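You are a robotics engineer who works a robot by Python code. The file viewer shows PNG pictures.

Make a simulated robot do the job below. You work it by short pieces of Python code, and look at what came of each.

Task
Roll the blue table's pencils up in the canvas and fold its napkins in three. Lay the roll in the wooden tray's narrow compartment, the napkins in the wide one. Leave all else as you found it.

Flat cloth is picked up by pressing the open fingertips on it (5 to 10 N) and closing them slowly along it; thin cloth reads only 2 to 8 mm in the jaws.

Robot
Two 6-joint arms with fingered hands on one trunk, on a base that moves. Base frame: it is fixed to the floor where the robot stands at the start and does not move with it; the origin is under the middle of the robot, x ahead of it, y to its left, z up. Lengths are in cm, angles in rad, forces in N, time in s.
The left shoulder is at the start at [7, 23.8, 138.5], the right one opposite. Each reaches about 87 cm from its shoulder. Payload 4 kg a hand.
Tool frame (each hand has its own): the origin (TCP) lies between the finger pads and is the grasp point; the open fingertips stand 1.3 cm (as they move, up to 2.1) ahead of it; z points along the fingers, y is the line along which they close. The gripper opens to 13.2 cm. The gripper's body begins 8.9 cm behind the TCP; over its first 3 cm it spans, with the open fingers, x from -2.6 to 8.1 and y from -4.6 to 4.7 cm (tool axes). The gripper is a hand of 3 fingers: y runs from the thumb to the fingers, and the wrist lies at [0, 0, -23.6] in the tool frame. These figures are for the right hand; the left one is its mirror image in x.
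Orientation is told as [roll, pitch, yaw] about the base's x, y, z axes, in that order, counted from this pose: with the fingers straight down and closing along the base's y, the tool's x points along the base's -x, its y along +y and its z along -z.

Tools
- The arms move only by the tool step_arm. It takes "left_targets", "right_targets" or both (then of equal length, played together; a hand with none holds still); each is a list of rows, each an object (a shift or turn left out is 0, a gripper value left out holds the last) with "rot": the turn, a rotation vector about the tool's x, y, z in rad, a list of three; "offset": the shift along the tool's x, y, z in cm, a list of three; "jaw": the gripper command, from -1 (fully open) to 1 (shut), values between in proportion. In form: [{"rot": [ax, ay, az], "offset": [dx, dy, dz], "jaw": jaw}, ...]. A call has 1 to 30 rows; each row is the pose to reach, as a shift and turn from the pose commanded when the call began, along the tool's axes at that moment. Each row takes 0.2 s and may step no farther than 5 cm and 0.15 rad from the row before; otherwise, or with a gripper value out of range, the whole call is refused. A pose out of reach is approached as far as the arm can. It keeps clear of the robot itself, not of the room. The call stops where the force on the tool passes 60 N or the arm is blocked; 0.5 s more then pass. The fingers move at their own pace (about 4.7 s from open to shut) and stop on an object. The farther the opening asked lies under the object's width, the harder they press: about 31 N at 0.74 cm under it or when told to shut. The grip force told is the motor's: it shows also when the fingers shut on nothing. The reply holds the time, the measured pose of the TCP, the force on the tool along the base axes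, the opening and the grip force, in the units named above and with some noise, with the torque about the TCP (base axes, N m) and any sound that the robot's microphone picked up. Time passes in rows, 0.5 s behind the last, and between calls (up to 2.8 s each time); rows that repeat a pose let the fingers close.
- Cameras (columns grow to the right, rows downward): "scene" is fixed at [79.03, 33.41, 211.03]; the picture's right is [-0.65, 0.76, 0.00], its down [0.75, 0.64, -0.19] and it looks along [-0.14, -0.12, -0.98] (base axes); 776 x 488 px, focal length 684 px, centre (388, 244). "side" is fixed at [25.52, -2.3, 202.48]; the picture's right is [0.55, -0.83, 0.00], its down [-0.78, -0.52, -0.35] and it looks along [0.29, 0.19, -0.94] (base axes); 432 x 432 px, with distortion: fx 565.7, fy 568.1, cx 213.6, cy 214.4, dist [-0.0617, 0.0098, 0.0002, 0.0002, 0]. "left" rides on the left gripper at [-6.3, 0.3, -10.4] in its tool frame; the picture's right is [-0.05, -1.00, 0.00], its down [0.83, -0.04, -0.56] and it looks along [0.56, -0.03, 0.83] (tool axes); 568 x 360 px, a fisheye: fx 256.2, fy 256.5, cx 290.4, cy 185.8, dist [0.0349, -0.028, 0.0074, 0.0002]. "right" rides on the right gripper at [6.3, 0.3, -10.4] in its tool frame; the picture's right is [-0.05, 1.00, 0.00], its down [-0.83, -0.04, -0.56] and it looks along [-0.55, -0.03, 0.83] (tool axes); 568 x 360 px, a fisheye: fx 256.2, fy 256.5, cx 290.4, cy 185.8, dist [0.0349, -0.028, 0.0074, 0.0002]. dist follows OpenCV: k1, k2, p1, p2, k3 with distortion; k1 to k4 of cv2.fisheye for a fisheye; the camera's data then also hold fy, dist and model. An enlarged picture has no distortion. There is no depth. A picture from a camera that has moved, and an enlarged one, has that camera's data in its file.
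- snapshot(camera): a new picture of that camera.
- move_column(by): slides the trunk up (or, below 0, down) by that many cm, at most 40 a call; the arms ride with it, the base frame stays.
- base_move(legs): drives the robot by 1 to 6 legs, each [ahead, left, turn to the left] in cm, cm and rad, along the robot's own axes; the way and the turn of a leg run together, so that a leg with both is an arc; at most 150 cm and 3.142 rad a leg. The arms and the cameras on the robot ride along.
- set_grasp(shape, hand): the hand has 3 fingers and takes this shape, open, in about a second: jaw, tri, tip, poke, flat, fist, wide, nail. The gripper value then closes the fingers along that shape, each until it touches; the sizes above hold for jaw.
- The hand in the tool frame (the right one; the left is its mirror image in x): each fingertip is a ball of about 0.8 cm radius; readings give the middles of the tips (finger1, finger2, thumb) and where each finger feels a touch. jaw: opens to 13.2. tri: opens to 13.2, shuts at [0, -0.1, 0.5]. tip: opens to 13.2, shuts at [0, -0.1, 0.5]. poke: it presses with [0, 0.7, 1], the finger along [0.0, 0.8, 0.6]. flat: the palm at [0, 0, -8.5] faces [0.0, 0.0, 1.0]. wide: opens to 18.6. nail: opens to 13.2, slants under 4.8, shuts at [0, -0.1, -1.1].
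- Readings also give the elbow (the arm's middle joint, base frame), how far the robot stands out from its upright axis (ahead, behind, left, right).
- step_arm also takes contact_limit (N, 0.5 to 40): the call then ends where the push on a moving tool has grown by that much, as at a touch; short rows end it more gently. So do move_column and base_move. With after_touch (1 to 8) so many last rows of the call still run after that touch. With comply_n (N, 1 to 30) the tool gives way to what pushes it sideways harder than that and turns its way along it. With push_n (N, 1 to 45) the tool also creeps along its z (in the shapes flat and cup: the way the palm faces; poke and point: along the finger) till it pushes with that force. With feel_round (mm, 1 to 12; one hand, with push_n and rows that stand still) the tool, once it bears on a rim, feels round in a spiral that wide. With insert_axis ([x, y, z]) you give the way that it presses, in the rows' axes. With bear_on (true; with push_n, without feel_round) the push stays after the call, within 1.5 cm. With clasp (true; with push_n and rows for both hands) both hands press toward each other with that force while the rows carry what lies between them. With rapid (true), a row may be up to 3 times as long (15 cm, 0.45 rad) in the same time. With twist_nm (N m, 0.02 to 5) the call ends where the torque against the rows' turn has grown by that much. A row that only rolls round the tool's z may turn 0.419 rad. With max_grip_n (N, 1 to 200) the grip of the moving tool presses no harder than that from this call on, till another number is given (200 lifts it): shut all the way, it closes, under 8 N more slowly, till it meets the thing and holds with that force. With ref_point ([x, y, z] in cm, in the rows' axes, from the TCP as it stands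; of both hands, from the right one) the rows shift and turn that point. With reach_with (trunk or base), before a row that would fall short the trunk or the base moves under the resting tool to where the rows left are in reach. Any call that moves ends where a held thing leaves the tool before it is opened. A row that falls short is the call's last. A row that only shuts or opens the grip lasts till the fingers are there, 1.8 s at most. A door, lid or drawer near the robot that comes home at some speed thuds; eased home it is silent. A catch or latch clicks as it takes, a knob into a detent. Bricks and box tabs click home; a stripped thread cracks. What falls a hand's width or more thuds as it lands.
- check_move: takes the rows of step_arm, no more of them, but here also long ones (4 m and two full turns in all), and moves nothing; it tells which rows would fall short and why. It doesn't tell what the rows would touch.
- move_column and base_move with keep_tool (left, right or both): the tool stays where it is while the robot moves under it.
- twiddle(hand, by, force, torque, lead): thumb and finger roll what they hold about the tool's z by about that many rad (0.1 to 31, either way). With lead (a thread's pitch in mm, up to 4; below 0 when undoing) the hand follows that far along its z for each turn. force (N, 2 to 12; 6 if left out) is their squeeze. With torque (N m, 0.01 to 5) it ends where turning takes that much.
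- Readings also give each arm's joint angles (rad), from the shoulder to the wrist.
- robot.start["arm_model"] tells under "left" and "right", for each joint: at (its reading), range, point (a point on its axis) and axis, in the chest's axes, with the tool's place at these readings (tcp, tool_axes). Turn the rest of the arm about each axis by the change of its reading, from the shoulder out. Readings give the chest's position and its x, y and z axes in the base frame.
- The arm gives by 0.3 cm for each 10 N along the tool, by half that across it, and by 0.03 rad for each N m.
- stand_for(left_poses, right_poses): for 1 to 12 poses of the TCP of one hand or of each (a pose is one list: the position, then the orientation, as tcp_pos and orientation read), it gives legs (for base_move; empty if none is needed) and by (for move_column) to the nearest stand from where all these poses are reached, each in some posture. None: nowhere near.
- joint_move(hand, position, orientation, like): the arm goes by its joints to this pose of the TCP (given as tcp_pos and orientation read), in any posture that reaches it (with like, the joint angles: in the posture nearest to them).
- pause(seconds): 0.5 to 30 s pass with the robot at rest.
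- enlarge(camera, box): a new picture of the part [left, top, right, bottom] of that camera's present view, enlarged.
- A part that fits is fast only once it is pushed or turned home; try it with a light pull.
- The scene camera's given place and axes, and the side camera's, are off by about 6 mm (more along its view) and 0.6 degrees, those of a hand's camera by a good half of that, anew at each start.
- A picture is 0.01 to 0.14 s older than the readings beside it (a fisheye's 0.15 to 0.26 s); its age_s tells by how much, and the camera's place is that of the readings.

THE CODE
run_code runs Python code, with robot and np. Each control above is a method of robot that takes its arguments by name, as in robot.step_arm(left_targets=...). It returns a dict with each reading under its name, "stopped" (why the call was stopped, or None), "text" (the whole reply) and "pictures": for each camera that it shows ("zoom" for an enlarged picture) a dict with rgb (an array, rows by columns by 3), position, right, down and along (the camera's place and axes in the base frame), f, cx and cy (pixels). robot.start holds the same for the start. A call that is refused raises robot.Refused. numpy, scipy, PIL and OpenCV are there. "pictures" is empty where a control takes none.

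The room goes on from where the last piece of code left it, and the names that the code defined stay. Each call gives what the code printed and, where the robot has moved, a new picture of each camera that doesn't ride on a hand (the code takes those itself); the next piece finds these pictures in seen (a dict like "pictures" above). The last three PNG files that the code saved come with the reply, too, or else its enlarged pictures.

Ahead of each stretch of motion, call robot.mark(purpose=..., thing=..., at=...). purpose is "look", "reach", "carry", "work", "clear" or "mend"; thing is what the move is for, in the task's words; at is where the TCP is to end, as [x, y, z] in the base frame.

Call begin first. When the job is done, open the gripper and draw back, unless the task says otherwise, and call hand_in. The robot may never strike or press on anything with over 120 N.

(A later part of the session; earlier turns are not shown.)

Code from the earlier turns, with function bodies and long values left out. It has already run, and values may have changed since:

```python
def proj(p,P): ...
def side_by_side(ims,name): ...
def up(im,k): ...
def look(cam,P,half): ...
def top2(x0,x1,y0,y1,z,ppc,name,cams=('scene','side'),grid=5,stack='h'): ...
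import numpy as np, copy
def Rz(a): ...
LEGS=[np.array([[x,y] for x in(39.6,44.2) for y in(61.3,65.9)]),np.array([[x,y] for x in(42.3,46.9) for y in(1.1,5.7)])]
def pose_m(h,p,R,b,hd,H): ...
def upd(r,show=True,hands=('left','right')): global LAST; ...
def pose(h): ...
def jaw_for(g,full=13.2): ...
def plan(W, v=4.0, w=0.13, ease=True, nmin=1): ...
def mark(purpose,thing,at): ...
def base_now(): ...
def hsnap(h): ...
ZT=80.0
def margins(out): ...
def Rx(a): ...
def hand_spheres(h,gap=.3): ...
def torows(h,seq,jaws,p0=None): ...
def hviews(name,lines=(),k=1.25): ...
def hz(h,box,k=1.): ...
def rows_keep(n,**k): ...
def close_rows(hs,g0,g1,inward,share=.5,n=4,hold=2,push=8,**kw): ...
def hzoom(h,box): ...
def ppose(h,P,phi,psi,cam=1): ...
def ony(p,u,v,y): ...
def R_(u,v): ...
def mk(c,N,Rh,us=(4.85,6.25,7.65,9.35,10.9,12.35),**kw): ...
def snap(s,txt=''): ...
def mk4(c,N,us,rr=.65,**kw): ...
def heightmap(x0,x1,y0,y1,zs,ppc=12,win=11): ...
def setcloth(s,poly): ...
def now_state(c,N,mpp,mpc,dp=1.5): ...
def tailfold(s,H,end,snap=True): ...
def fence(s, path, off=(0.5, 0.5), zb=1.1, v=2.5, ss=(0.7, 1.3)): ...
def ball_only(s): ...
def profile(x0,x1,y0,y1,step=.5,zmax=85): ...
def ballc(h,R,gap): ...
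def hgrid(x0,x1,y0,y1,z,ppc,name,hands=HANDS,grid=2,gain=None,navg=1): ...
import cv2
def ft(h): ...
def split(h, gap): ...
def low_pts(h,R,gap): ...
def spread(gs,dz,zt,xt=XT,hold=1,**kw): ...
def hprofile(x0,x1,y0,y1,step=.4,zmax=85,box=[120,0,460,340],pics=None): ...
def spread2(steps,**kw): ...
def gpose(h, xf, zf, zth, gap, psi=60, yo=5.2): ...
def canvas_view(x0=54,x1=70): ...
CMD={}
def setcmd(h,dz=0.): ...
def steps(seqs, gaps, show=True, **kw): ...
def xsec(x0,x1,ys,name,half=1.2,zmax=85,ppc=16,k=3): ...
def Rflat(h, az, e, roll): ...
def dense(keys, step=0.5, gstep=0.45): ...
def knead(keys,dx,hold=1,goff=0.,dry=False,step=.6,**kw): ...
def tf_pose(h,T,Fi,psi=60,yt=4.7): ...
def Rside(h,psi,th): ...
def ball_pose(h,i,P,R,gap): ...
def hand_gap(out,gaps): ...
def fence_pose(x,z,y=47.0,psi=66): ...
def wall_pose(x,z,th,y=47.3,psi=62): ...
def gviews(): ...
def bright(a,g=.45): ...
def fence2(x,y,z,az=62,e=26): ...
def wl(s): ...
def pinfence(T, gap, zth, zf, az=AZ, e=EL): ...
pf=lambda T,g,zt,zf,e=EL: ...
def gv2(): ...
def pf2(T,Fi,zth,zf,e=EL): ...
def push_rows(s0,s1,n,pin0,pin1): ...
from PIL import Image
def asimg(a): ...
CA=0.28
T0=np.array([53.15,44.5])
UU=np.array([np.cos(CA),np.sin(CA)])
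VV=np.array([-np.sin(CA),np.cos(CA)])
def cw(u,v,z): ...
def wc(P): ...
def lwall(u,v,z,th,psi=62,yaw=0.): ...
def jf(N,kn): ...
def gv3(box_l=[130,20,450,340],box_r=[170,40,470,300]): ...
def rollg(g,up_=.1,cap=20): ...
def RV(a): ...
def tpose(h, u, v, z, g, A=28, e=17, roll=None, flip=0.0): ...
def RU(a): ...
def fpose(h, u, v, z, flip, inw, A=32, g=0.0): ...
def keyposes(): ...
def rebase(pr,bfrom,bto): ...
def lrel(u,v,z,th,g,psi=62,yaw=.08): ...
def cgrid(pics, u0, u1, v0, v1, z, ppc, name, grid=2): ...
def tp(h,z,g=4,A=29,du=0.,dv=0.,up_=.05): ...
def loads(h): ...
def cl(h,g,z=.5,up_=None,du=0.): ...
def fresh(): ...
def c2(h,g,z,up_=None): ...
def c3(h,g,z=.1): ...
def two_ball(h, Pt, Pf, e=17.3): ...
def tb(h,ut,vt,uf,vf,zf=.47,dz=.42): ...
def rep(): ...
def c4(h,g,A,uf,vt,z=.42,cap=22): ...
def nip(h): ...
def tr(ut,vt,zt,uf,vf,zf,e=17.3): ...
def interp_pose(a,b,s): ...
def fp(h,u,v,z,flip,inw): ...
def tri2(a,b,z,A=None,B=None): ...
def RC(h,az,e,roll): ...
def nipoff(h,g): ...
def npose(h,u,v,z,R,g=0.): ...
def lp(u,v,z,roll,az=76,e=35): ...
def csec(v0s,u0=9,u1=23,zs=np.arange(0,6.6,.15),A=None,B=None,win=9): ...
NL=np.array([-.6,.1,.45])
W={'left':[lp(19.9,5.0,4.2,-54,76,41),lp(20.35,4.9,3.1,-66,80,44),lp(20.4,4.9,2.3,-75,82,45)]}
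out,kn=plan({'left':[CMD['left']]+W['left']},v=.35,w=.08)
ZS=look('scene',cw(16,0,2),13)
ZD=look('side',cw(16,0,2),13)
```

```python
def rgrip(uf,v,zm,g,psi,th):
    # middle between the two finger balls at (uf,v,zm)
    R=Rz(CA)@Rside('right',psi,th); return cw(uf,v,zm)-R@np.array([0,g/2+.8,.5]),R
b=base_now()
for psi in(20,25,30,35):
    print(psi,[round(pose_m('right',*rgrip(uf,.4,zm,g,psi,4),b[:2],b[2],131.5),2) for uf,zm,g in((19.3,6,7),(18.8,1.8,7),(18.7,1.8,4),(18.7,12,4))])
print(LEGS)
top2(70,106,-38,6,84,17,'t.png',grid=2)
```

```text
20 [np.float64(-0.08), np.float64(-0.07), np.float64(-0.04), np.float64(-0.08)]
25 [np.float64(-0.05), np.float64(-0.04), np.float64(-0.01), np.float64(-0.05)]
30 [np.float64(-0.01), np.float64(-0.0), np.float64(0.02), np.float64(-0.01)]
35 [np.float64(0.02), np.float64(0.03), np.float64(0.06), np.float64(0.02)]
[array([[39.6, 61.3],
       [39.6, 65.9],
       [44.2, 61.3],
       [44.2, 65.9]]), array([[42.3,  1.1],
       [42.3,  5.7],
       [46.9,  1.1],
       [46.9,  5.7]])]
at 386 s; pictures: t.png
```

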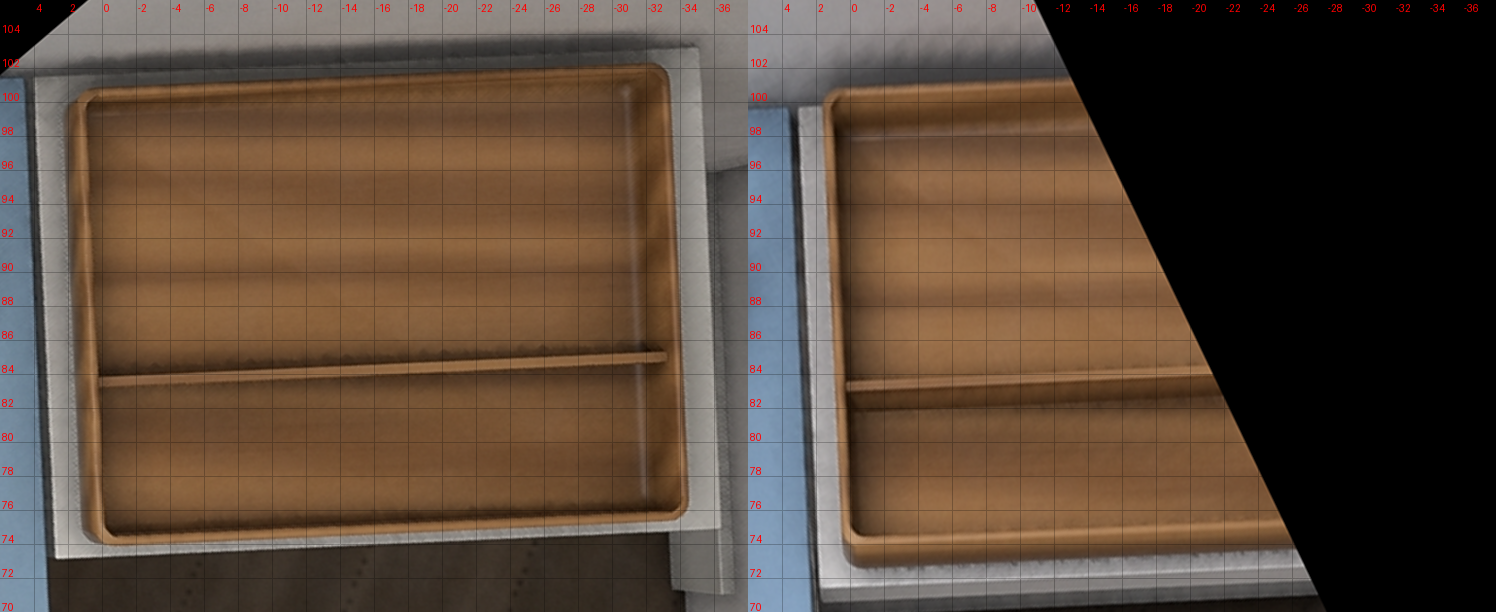

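```python
PG=lambda uf,zm,g=6.8,v=.4: rgrip(uf,v,zm,g,35,4)
Rm=interp_pose(pose('right'),PG(19,5),.6)[1]
W={'right':[(cw(17.3,-4.6,9.6),Rm),PG(19.7,6.3,v=-.3),PG(19.35,3.9,v=.3),PG(19.1,2.7),PG(18.95,1.9)]}
out,kn=plan({'right':[CMD['right']]+W['right']},v=[1.6,1.5,1.0,.6,.45],w=.13); N=len(out['right']); print(N,kn,margins(out))
print(hand_gap({'right':out['right'],'left':[pose('left')]*N},{'left':0,'right':6.8}))
gs=np.minimum(6.8,2.2+.55*np.arange(1,N+1))
for i in range(0,N,2):
    p,R=out['right'][i]; print(wc(p+np.array(ballc('right',R,gs[i]))).tolist())
assert margins(out)['right'][2]<.2 and margins(out)['right'][0]>0
mark('reach','roll',W['right'][-1][0])
r=steps(out,list(gs),show=False,contact_limit=6); rep()
cgrid([look(c,cw(15,0,2),17) for c in('scene','side')],8,24,-14,14,1.5,28,'t.png',grid=2)
side_by_side([up(hz('left',[230,40,450,260]),1.4),up(hz('right',[150,60,430,340]),1.4)],'h1.png')
```

```text
16 [ 5  9 11 13 15] {'right': (-0.01, 12, 0.24, [0.51, -0.21, 0.0, 1.01, 0.43, -1.42, 0.02])}
[9.4 8.9 8.5 8.2 7.9 7.6 5.8 4.  2.9 2.1 1.7 1.6 1.5 1.3 1.3 1.3]
[[18.2, -7.17, 10.72], [21.69, -9.85, 9.5], [19.71, -11.02, 8.8]]
[[16.42, -5.25, 10.51], [21.37, -7.72, 9.45], [19.81, -9.27, 8.49]]
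[[14.57, -3.52, 9.92], [21.03, -5.25, 9.32], [19.98, -7.07, 8.15]]
[[12.68, -1.63, 8.46], [20.45, -2.23, 8.6], [19.95, -4.18, 7.3]]
[[11.29, -0.35, 5.91], [19.7, 0.59, 7.06], [19.76, -1.38, 5.69]]
[[11.0, 0.18, 3.89], [19.38, 1.21, 5.1], [19.48, -0.75, 3.73]]
[[10.74, 0.33, 2.53], [19.12, 1.36, 3.74], [19.22, -0.61, 2.37]]
[[10.55, 0.36, 1.57], [18.94, 1.39, 2.78], [19.03, -0.57, 1.41]]
Traceback (most recent call last):
  File "code176", line 9, in <module>
    assert margins(out)['right'][2]<.2 and margins(out)['right'][0]>0
           ^^^^^^^^^^^^^^^^^^^^^^^^^^^^^^^^^^^^^^^^^^^^^^^^^^^^^^^^^^
AssertionError
at 386 s; pictures: none, as the robot has not moved
```

```python
PG=lambda uf,zm,g=6.8,v=.3: rgrip(uf,v,zm,g,38,3.5)
Rm=interp_pose(pose('right'),PG(19,5),.6)[1]
W={'right':[(cw(17.3,-4.6,9.6),Rm),PG(19.7,6.3,v=-.5),PG(19.35,3.9,v=.2),PG(19.1,2.7),PG(18.95,1.85)]}
out,kn=plan({'right':[CMD['right']]+W['right']},v=[1.6,1.5,1.0,.6,.45],w=.13); N=len(out['right']); print(N,kn,margins(out))
gs=np.minimum(6.8,2.2+.55*np.arange(1,N+1))
assert margins(out)['right'][2]<.1 and margins(out)['right'][0]>0
mark('reach','roll',W['right'][-1][0])
r=steps(out,list(gs),show=False); rep()
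cgrid([look(c,cw(15,0,2),17) for c in('scene','side')],8,24,-14,14,1.5,28,'t.png',grid=2)
side_by_side([up(hz('left',[230,40,450,260]),1.4),up(hz('right',[150,60,430,340]),1.4)],'h1.png')
```

```text
16 [ 5  8 11 13 15] {'right': (0.02, 12, 0.02, [0.52, -0.18, 0.0, 0.98, 0.51, -1.41, -0.0])}
left None gap 0.0 grip 31.1 [[-1.21, 0.34, 0.7], [1.21, 0.02, 0.38], [0.06, -0.07, 0.32]] [[21.16, 4.85, 2.03], [18.7, 4.96, 2.02], [19.81, 4.88, 2.34]] ('F', [0.2, -0.9, 0.6], 'thumb', np.float64(3.3), 'finger', np.float64(-2.7), 'pitch moment', np.float64(-10.8))
right None gap 6.75 grip 0.1 [[1.18, 4.19, 0.53], [-1.22, 4.14, 0.49], [0.0, -4.36, 0.44]] [[18.69, 1.37, 2.47], [18.72, -0.54, 1.02], [10.19, 0.37, 1.34]] ('F', [0.7, 0.6, 0.4], 'thumb', np.float64(-0.7), 'finger', np.float64(1.1), 'pitch moment', np.float64(-3.2))
at 390 s; pictures: scene, side, t.png, h1.png
```

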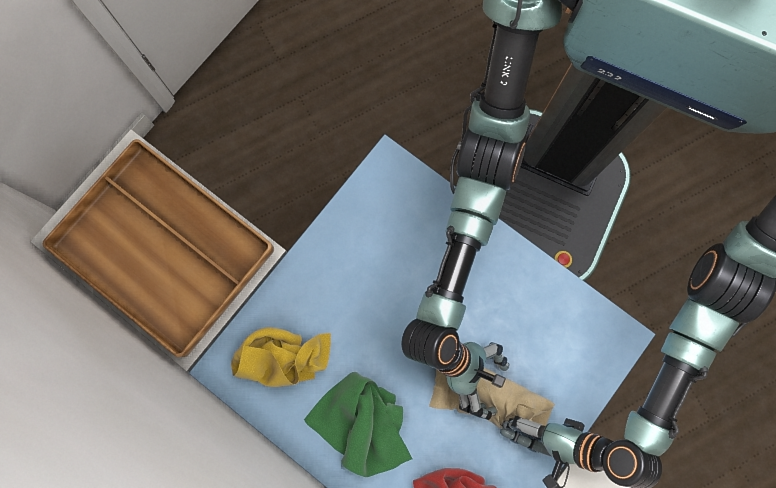

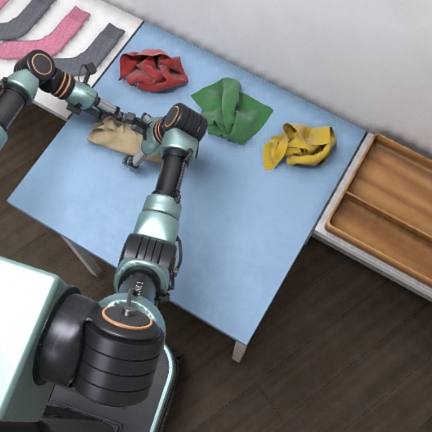

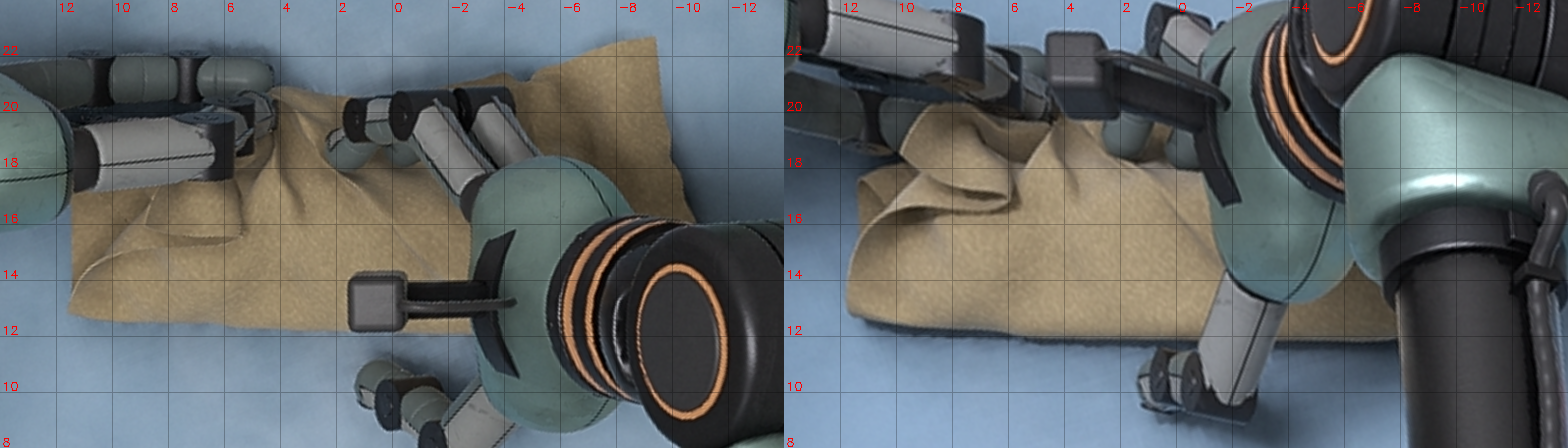

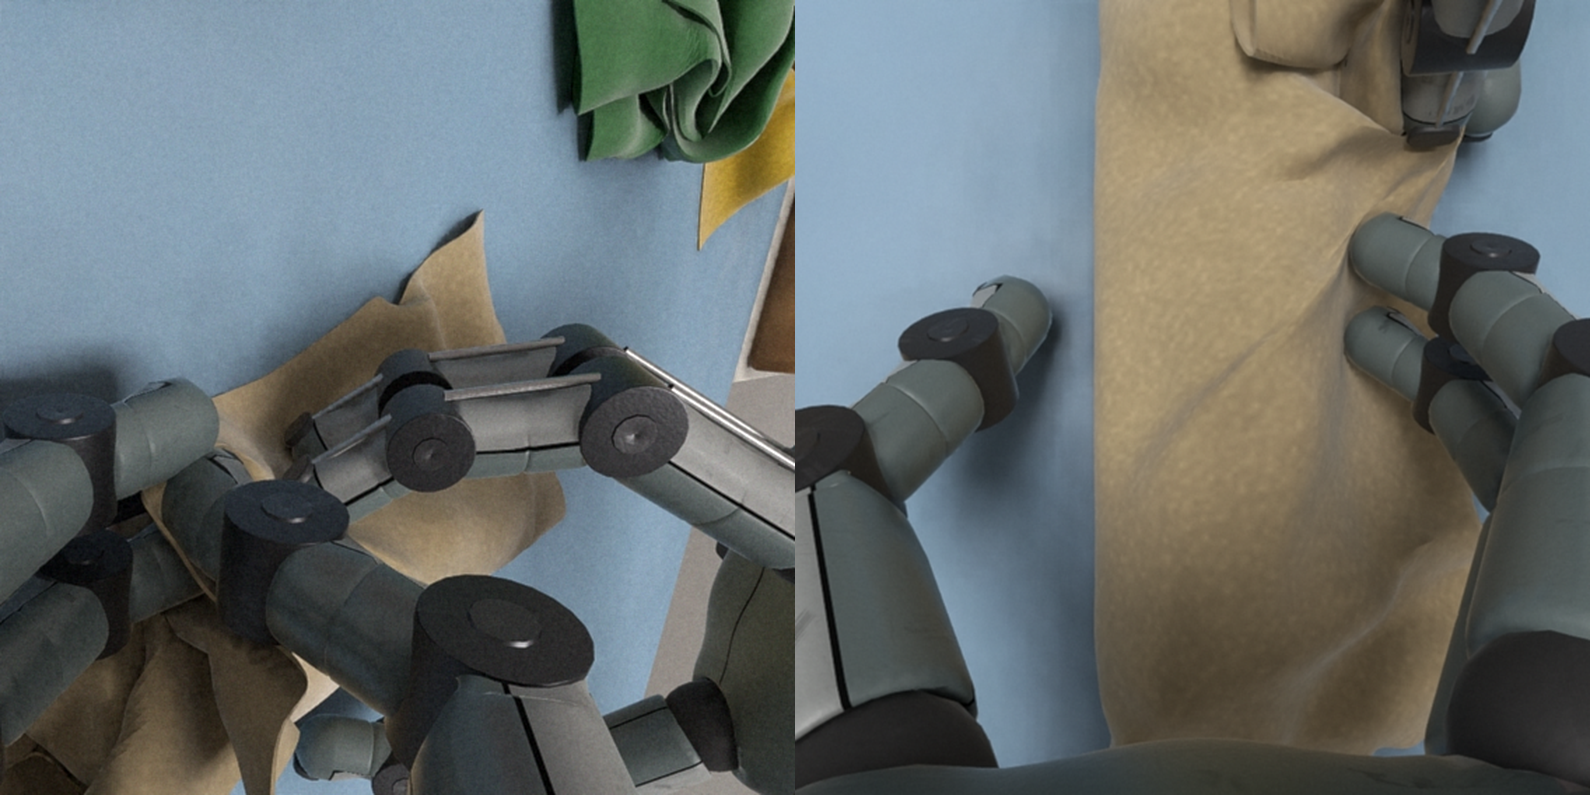

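```python
K=[(6.3,4.5),(5.8,5.3),(5.3,5.7),(4.9,6),(4.6,6.2),(4.6,6.2),(4.6,6.2)]
seq=[rgrip(18.85,.3,1.86,g,38,th) for g,th in K]; print(margins({'right':seq}))
r=steps({'right':seq},[k[0] for k in K],show=False,max_grip_n=9); rep(); print([l for l in r['text'].split('\n') if 'touch' in l])
cgrid([look(c,cw(15,0,2),17) for c in('scene','side')],8,24,-14,14,1.5,28,'t.png',grid=2)
side_by_side([up(hz('left',[190,100,450,360]),1.4),up(hz('right',[150,60,430,340]),1.4)],'h1.png')
```

```text
{'right': (0.02, 0, 0.01, [0.52, -0.18, 0.0, 0.96, 0.51, -1.37, -0.04])}
left None gap 0.0 grip 31.6 [[-1.21, 0.34, 0.7], [1.21, 0.02, 0.38], [0.06, -0.07, 0.32]] [[21.16, 4.85, 2.04], [18.7, 4.96, 2.03], [19.81, 4.88, 2.35]] ('F', [0.5, -1.0, 0.4], 'thumb', np.float64(0.9), 'finger', np.float64(-0.5), 'pitch moment', np.float64(-10.4))
right None gap 3.93 grip 0.6 [[1.21, 2.67, 0.51], [-1.21, 3.04, 0.53], [0.0, -2.71, 0.33]] [[18.26, 1.41, 2.43], [18.79, -0.5, 0.98], [12.97, 0.31, 1.3]] ('F', [0.5, 0.3, 0.4], 'thumb', np.float64(-1.2), 'finger', np.float64(1.6), 'pitch moment', np.float64(0.4))
[]
at 392 s; pictures: scene, side, t.png, h1.png
```

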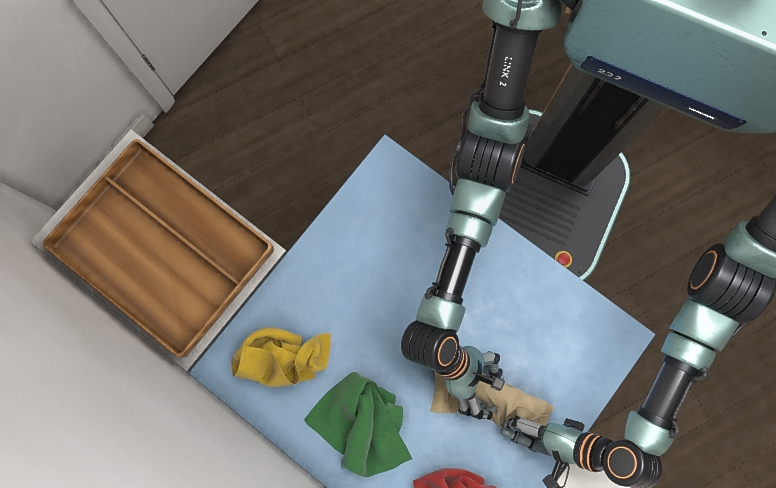

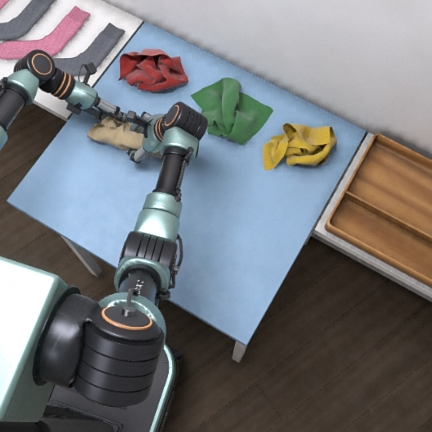

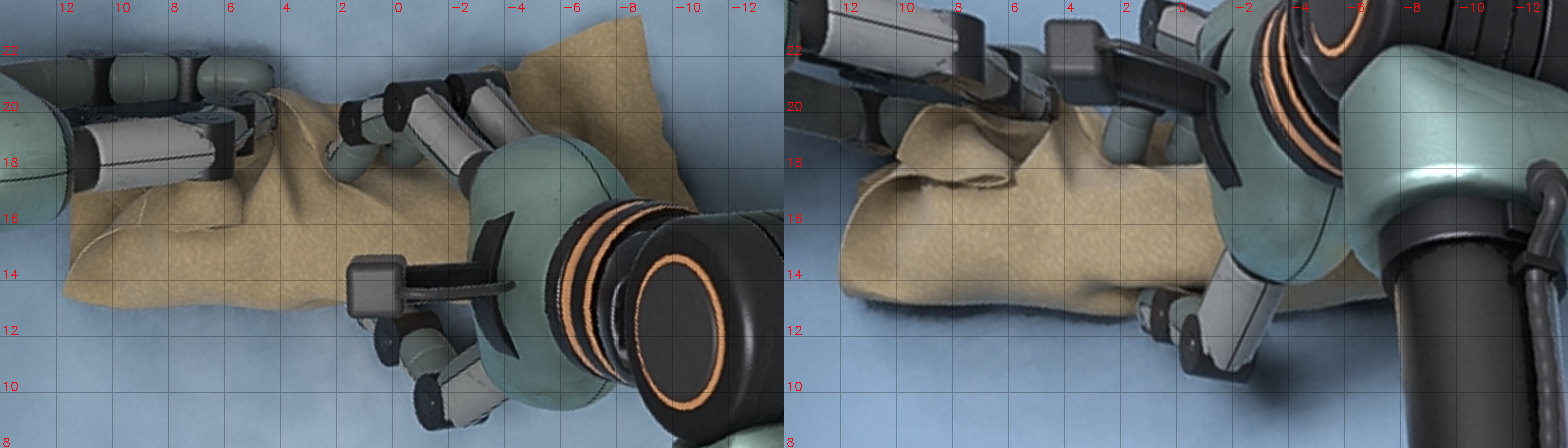

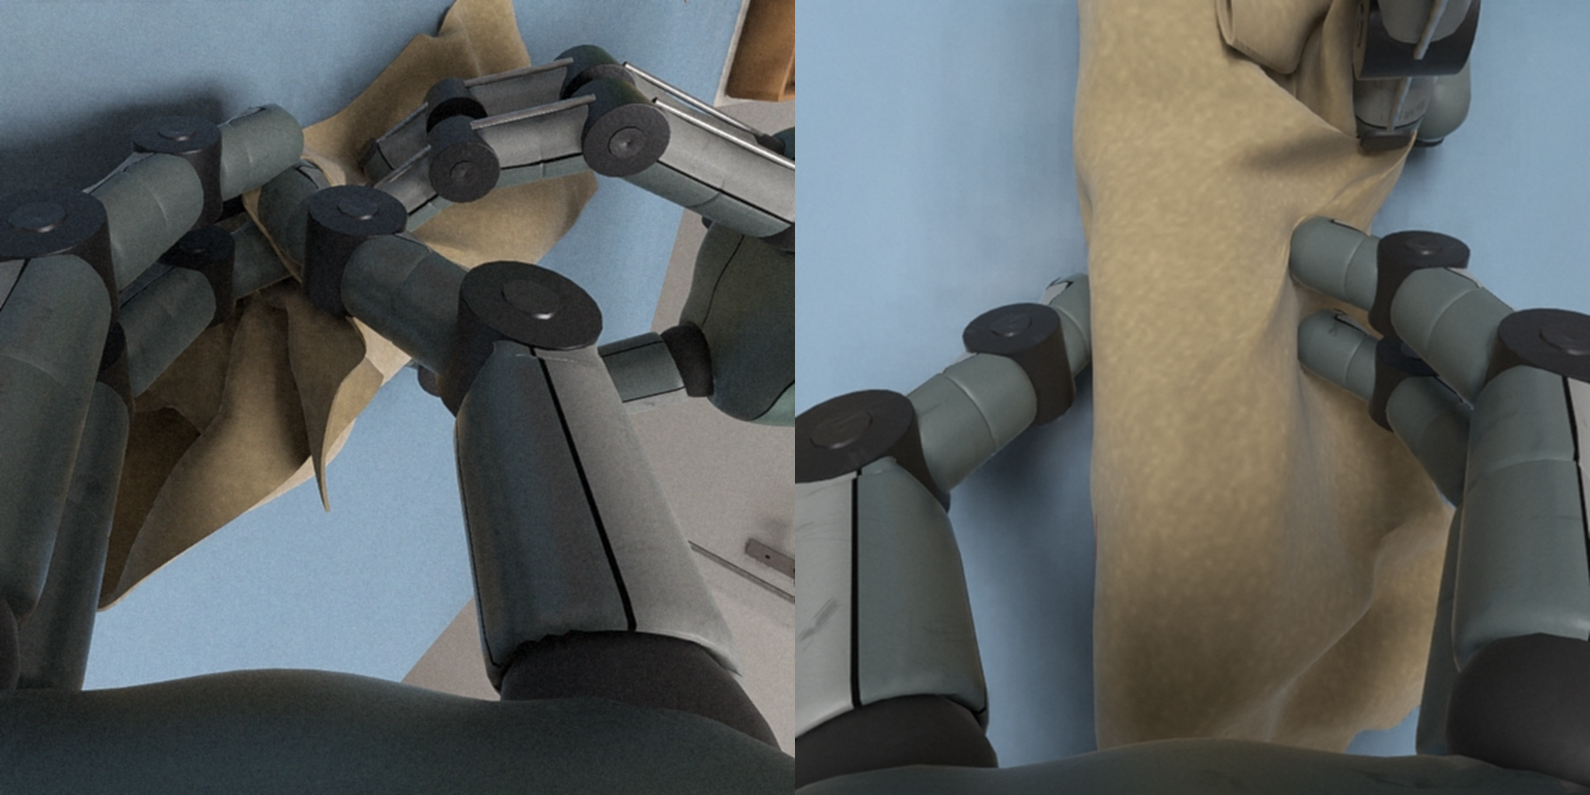

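```python
K=[4.1,3.8,3.6,3.5,3.5,3.5,3.5,3.5]
seq=[rgrip(18.75,.3,1.86,g,38,6.2) for g in K]
r=steps({'right':seq},[0]*len(K),show=False,max_grip_n=8); rep(); print([l for l in r['text'].split('\n') if 'touch' in l])
cgrid([look(c,cw(15,0,2),17) for c in('scene','side')],8,24,-14,14,1.5,28,'t.png',grid=2)
side_by_side([up(hz('left',[190,100,450,360]),1.4),up(hz('right',[150,60,430,340]),1.4)],'h1.png')
```

```text
left None gap 0.0 grip 30.7 [[-1.21, 0.34, 0.7], [1.21, 0.02, 0.38], [0.06, -0.07, 0.32]] [[21.13, 4.87, 2.09], [18.67, 4.98, 2.08], [19.77, 4.91, 2.4]] ('F', [1.2, -0.7, 1.2], 'thumb', np.float64(-1.1), 'finger', np.float64(2.3), 'pitch moment', np.float64(-14.0))
right None gap 3.4 grip 5.0 [[1.17, 2.17, 0.38], [-1.19, 2.79, 0.55], [0.01, -2.04, 0.19]] [[18.28, 1.34, 2.97], [19.08, -0.42, 1.47], [14.16, 0.28, 1.97]] ('F', [-0.7, -0.3, 7.1], 'thumb', np.float64(3.3), 'finger', np.float64(3.8), 'pitch moment', np.float64(6.0))
['left_touch: [-, [1.84, 2.02, -0.53], -]', 'right_touch: [-, -, [-0.42, -1.67, 0.81]]']
at 395 s; pictures: scene, side, t.png, h1.png
```

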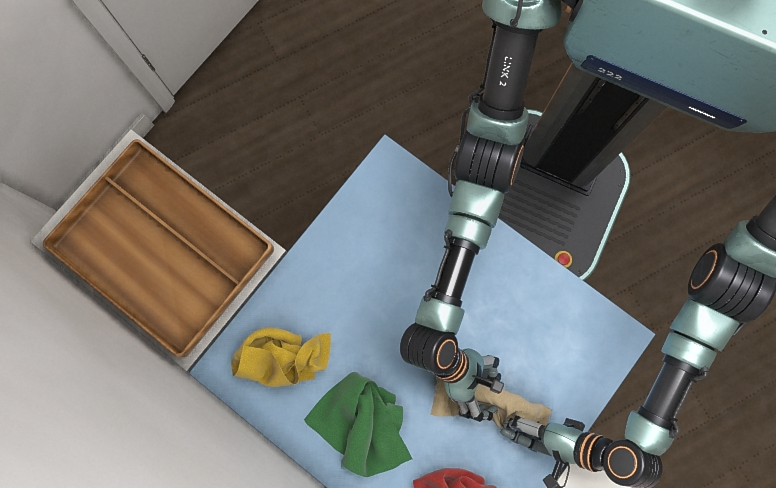

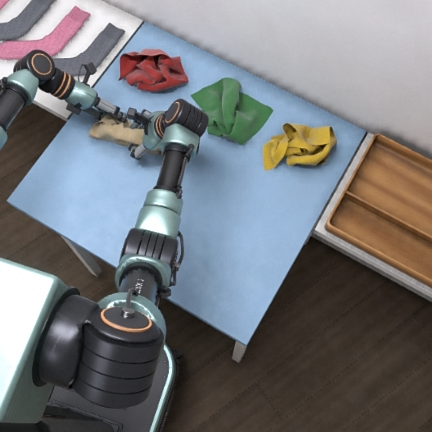

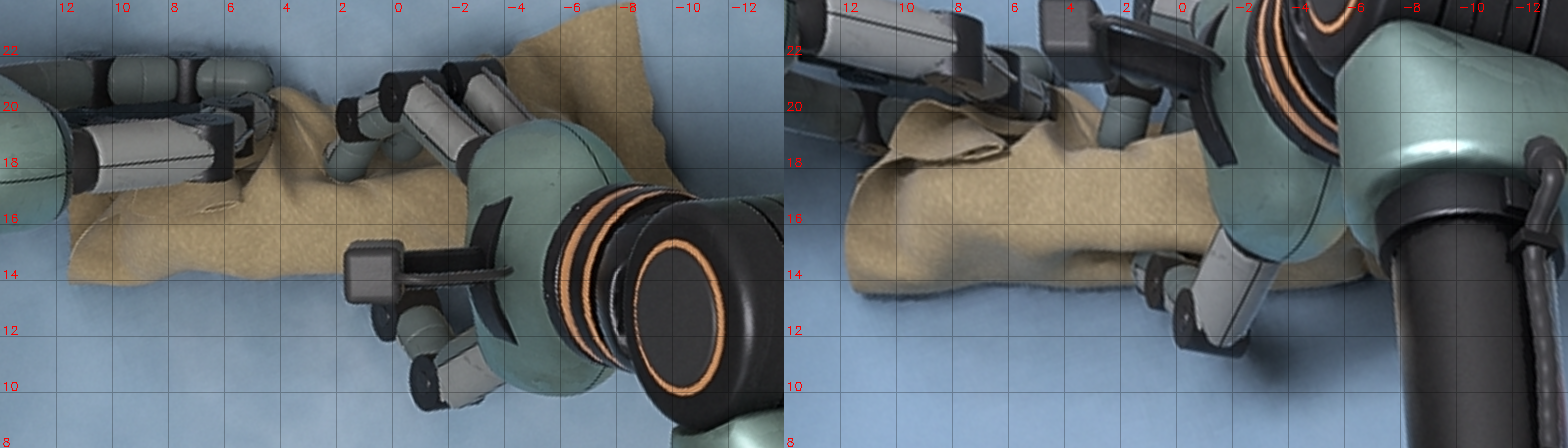

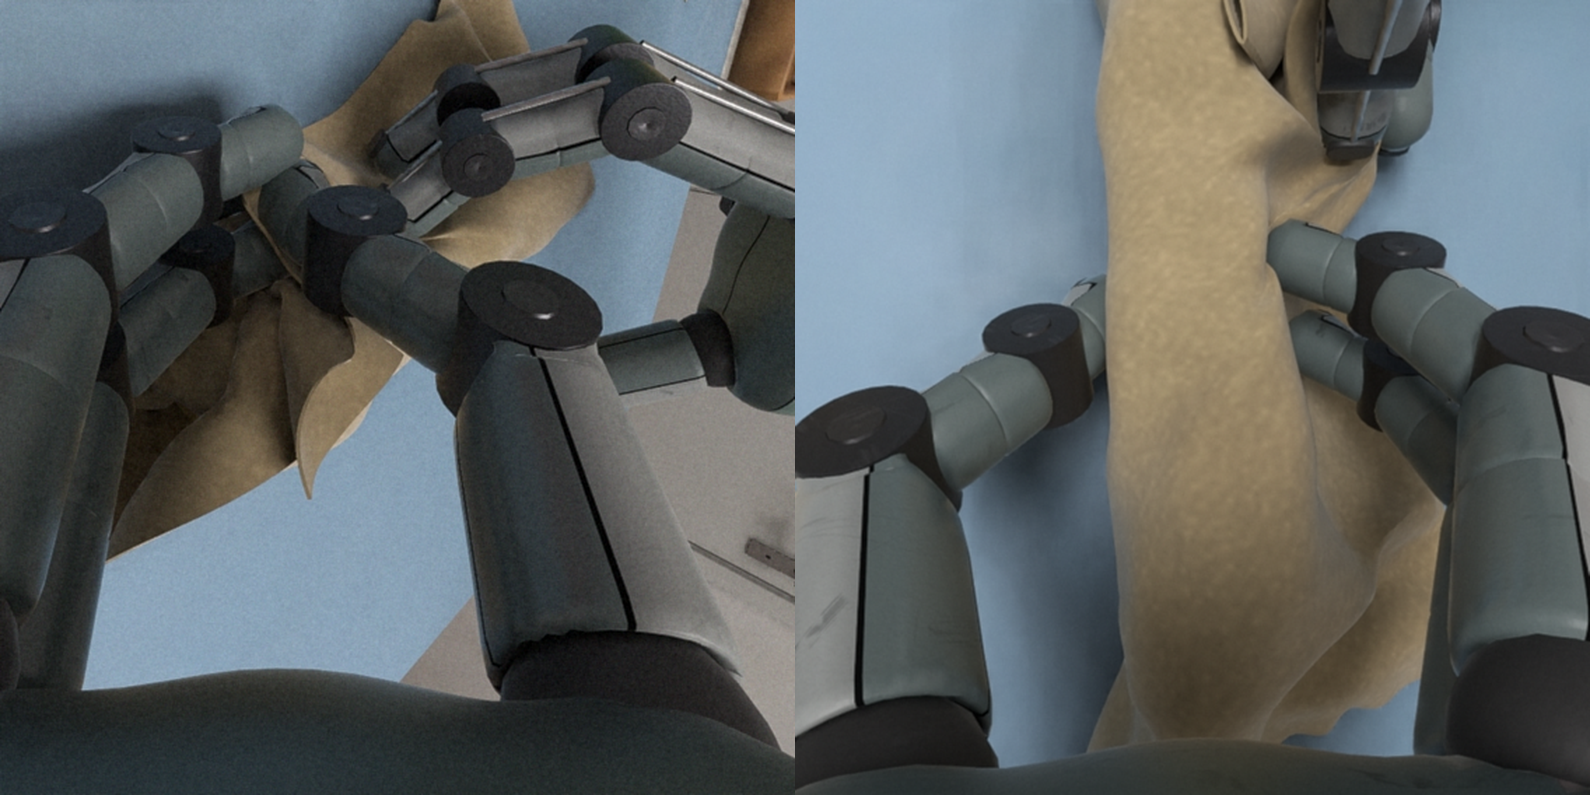

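```python
pr,Rr=CMD['right']; pl,Rl=CMD['left']; u3=np.r_[UU,0]; v3=np.r_[VV,0]; z3=np.array([0,0,1.])
SR=[(pr+z3*dz,Rr) for dz in(.2,.4,.5)+(.5,)*11]
KL=[(0,0,0,0),(0,0,0,0),(0,0,0,0),(.05,0,.1,0),(.15,0,.3,0),(.3,.1,.5,0),(.6,.5,.6,0),(1.0,1.3,.6,1),(1.5,2.4,.7,3),(1.9,3.8,1.0,6),(2.1,5.4,1.6,9),(2.1,7.0,2.6,12),(1.9,8.2,3.8,15),(1.8,8.8,4.5,17)]
SL=[(pl+a*u3+b*v3+c*z3,Rz(np.radians(d))@Rl) for a,b,c,d in KL]
print(margins({'left':SL,'right':SR})); assert margins({'left':SL})['left'][2]<.1
mark('clear','canvas',SL[-1][0])
r=upd(robot.step_arm(left_targets=torows('left',SL,[None]*3+[jaw_for(1.3),jaw_for(1.7)]+[None]*9,CMD['left']),right_targets=torows('right',SR,None,CMD['right'])),False)
CMD['left']=SL[-1]; CMD['right']=SR[-1]; rep(); print([l for l in r['text'].split('\n') if 'touch' in l])
cgrid([look(c,cw(15,0,2),17) for c in('scene','side')],8,26,-14,14,1.5,28,'t.png',grid=2)
side_by_side([up(hz('left',[220,40,440,260]),1.4),up(hz('right',[150,20,450,320]),1.4)],'h1.png')
```

```text
{'left': (0.23, 0, 0.02, [0.52, 0.11, 0.0, 1.09, 0.84, -1.33, 1.62]), 'right': (0.04, 2, 0.01, [0.55, -0.18, 0.0, 0.94, 0.51, -1.37, -0.03])}
left None gap 1.81 grip 0.1 [[-1.18, 1.57, 0.51], [1.23, 1.74, 0.52], [0.01, -1.84, 0.41]] [[22.92, 15.12, 5.82], [20.61, 14.67, 5.26], [21.93, 12.42, 8.0]] ('F', [0.2, -0.6, 0.6], 'thumb', np.float64(-3.2), 'finger', np.float64(3.8), 'pitch moment', np.float64(-6.6))
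right None gap 2.2 grip 5.1 [[1.13, 1.8, 0.42], [-1.17, 2.18, 0.64], [0.0, -1.76, 0.32]] [[17.86, 1.34, 3.21], [18.41, -0.34, 1.68], [14.38, 0.37, 2.24]] ('F', [-0.4, -0.6, 5.2], 'thumb', np.float64(-0.0), 'finger', np.float64(5.2), 'pitch moment', np.float64(6.2))
['right_touch: [-, -, [-0.45, -1.83, 1.26]]']
at 400 s; pictures: scene, side, t.png, h1.png
```

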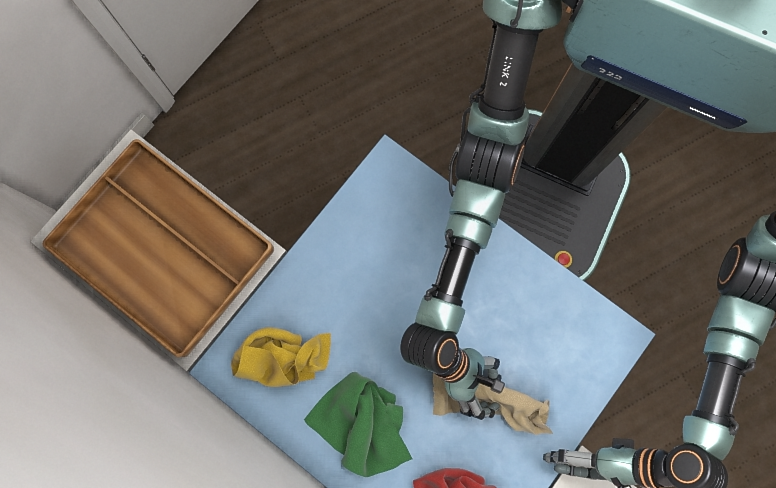

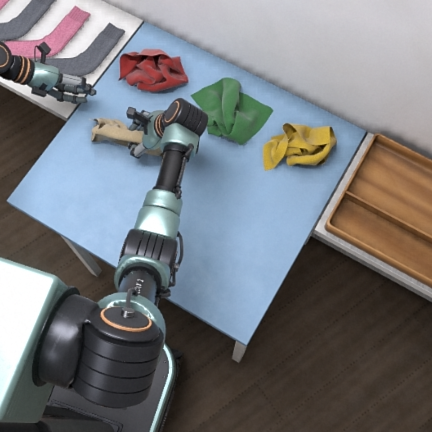

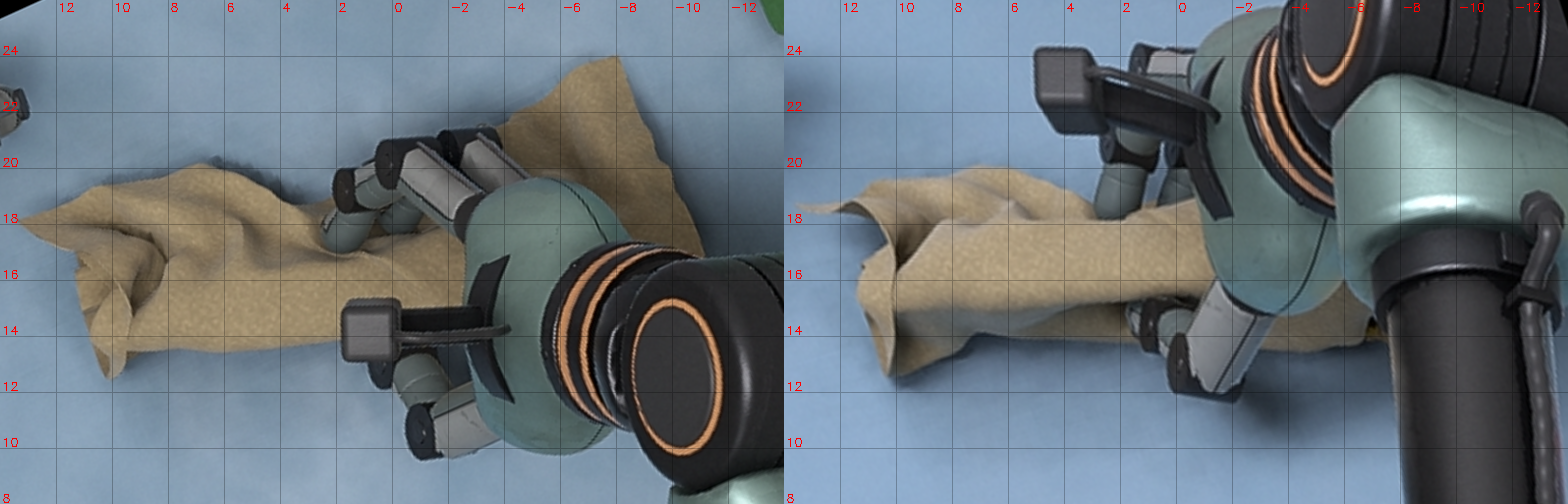

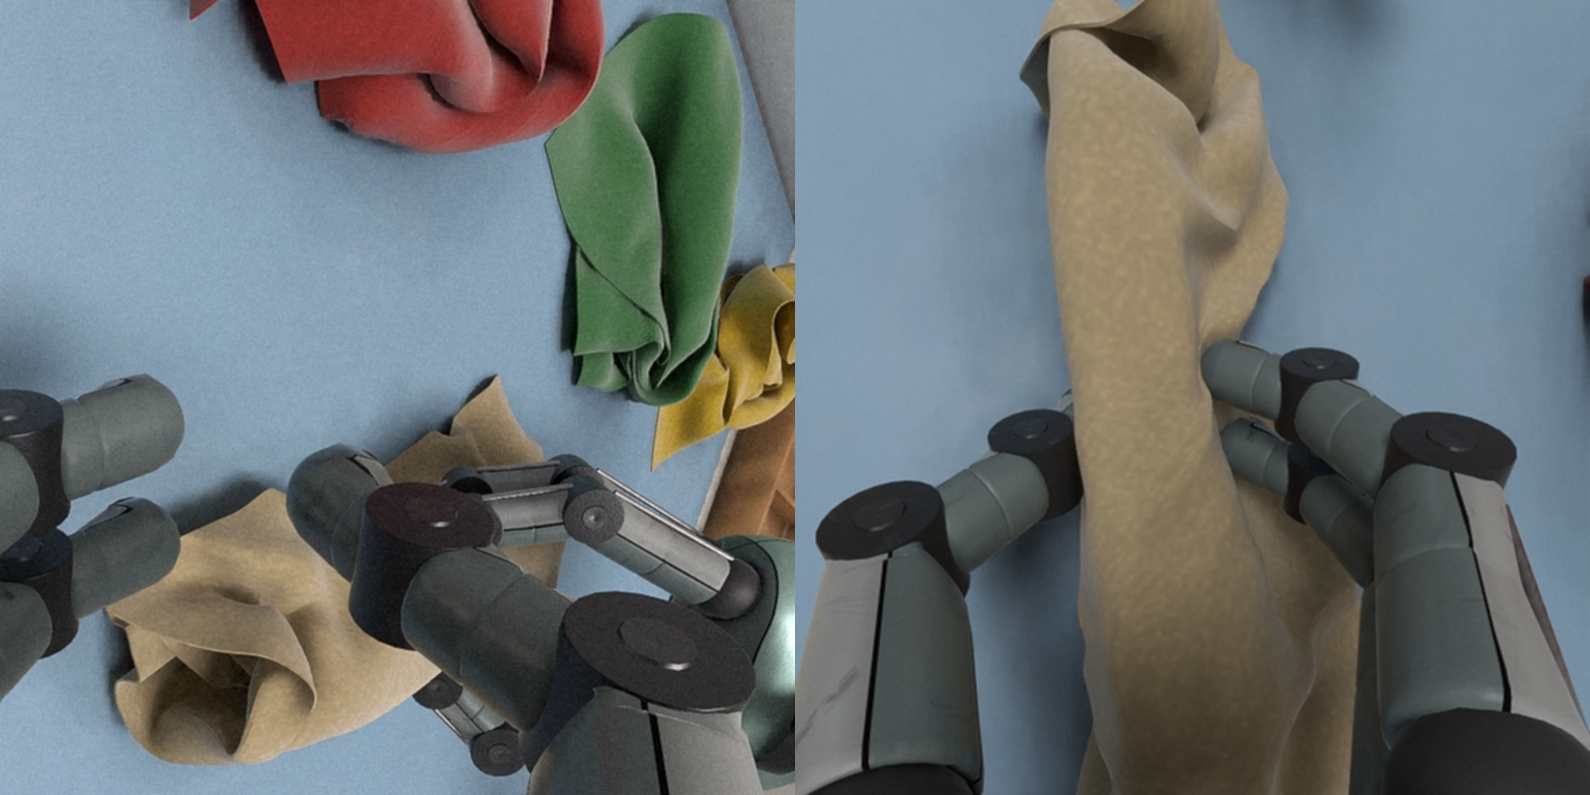

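```python
a=look('side',cw(14.5,-6.5,1),4)['rgb']; b=bright(hz('right',[240,250,350,360]),.6); c=bright(hz('left',[235,185,325,275]),.5)
side_by_side([up(a,1.3),up(b,1.),up(c,1.)],'h1.png')
Image.fromarray(up(bright(hsnap('right')['rgb'],.7),2.2)).save('h.png')
```

```text
at 403 s; pictures: h1.png, h.png
```

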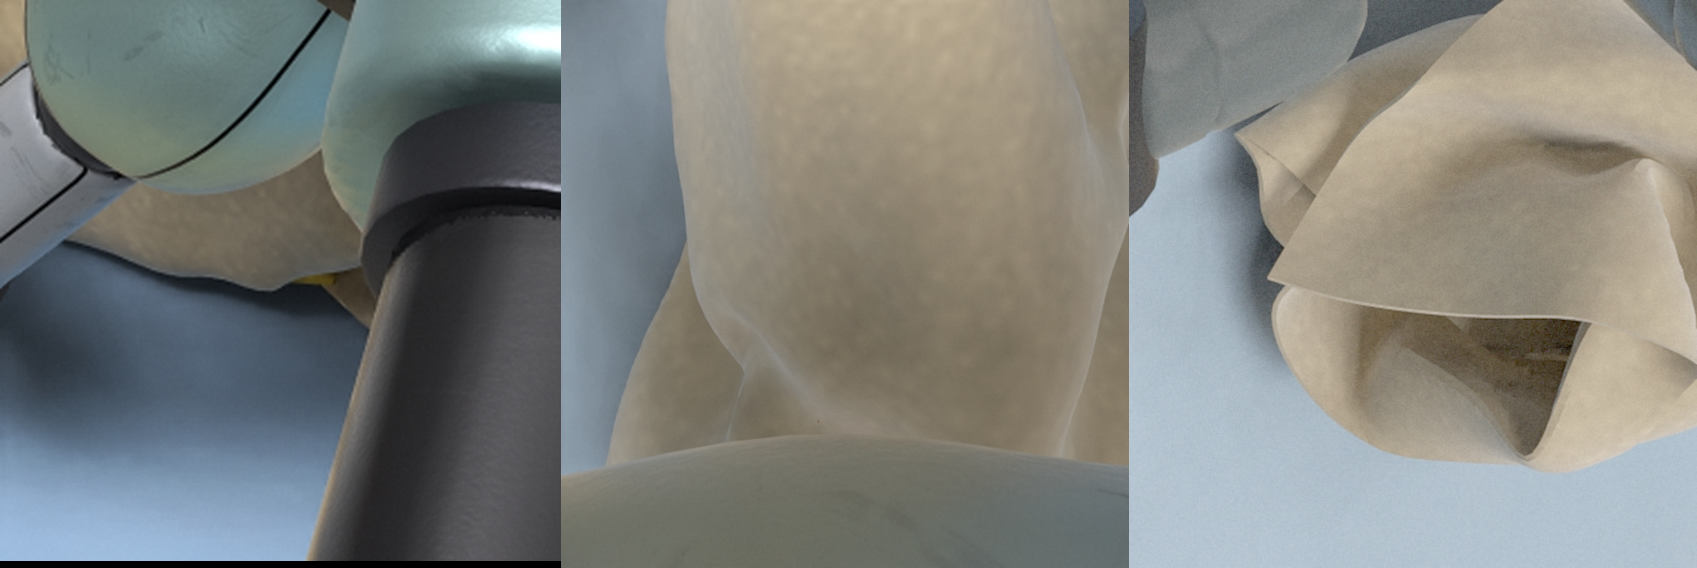

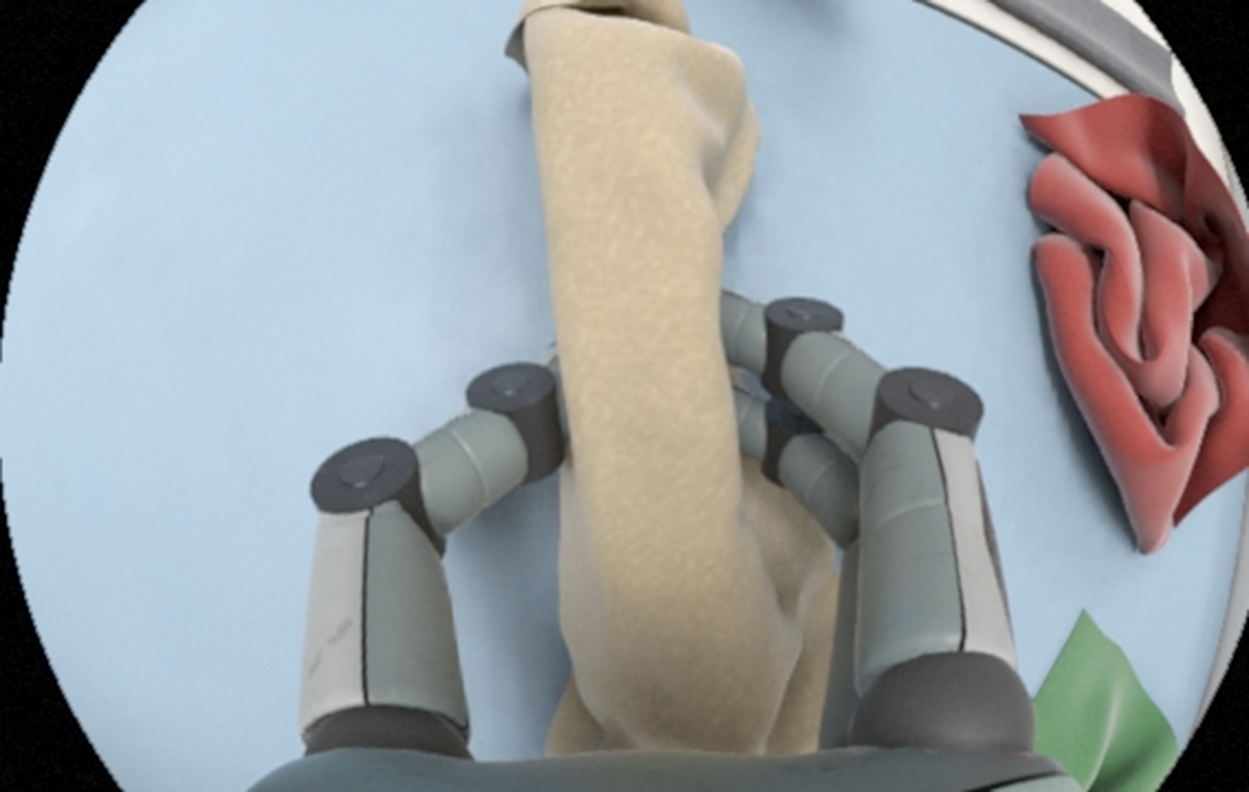

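```python
r=upd(robot.pause(seconds=.5),False); rep(); print([l for l in r['text'].split('\n') if 'touch' in l])
Z1=look('side',cw(14.2,-6.8,.7),1.6); print(Z1['f'])
Z2=look('side',cw(15,5,2),7)
side_by_side([up(bright(Z1['rgb'],.7),1.8),up(bright(Z2['rgb'],.8),1.8)],'h1.png')
ZS=look('scene',cw(16,0,2),13); ZD=look('side',cw(16,0,2),13)
csec([8,6.5,5,4,3,2],u0=10,u1=24,zs=np.arange(0,7.6,.15))
```

```text
left None gap 1.81 grip 0.0 [[-1.18, 1.57, 0.51], [1.23, 1.74, 0.52], [0.01, -1.84, 0.41]] [[22.92, 15.1, 5.82], [20.61, 14.65, 5.26], [21.93, 12.39, 8.0]] ('F', [0.6, -0.6, 0.4], 'thumb', np.float64(-3.4), 'finger', np.float64(3.8), 'pitch moment', np.float64(-3.3))
right None gap 1.75 grip 6.9 [[1.17, 1.44, 0.37], [-1.23, 1.67, 0.49], [-0.05, -1.36, 0.3]] [[17.48, 1.34, 3.15], [17.88, -0.49, 1.62], [14.77, 0.32, 2.17]] ('F', [0.5, 0.1, 4.8], 'thumb', np.float64(-2.3), 'finger', np.float64(7.1), 'pitch moment', np.float64(7.4))
['right_touch: [-, -, [-0.57, -1.08, 1.06]]']
8772.0
at 408 s; pictures: scene, side, h1.png, a.png
```

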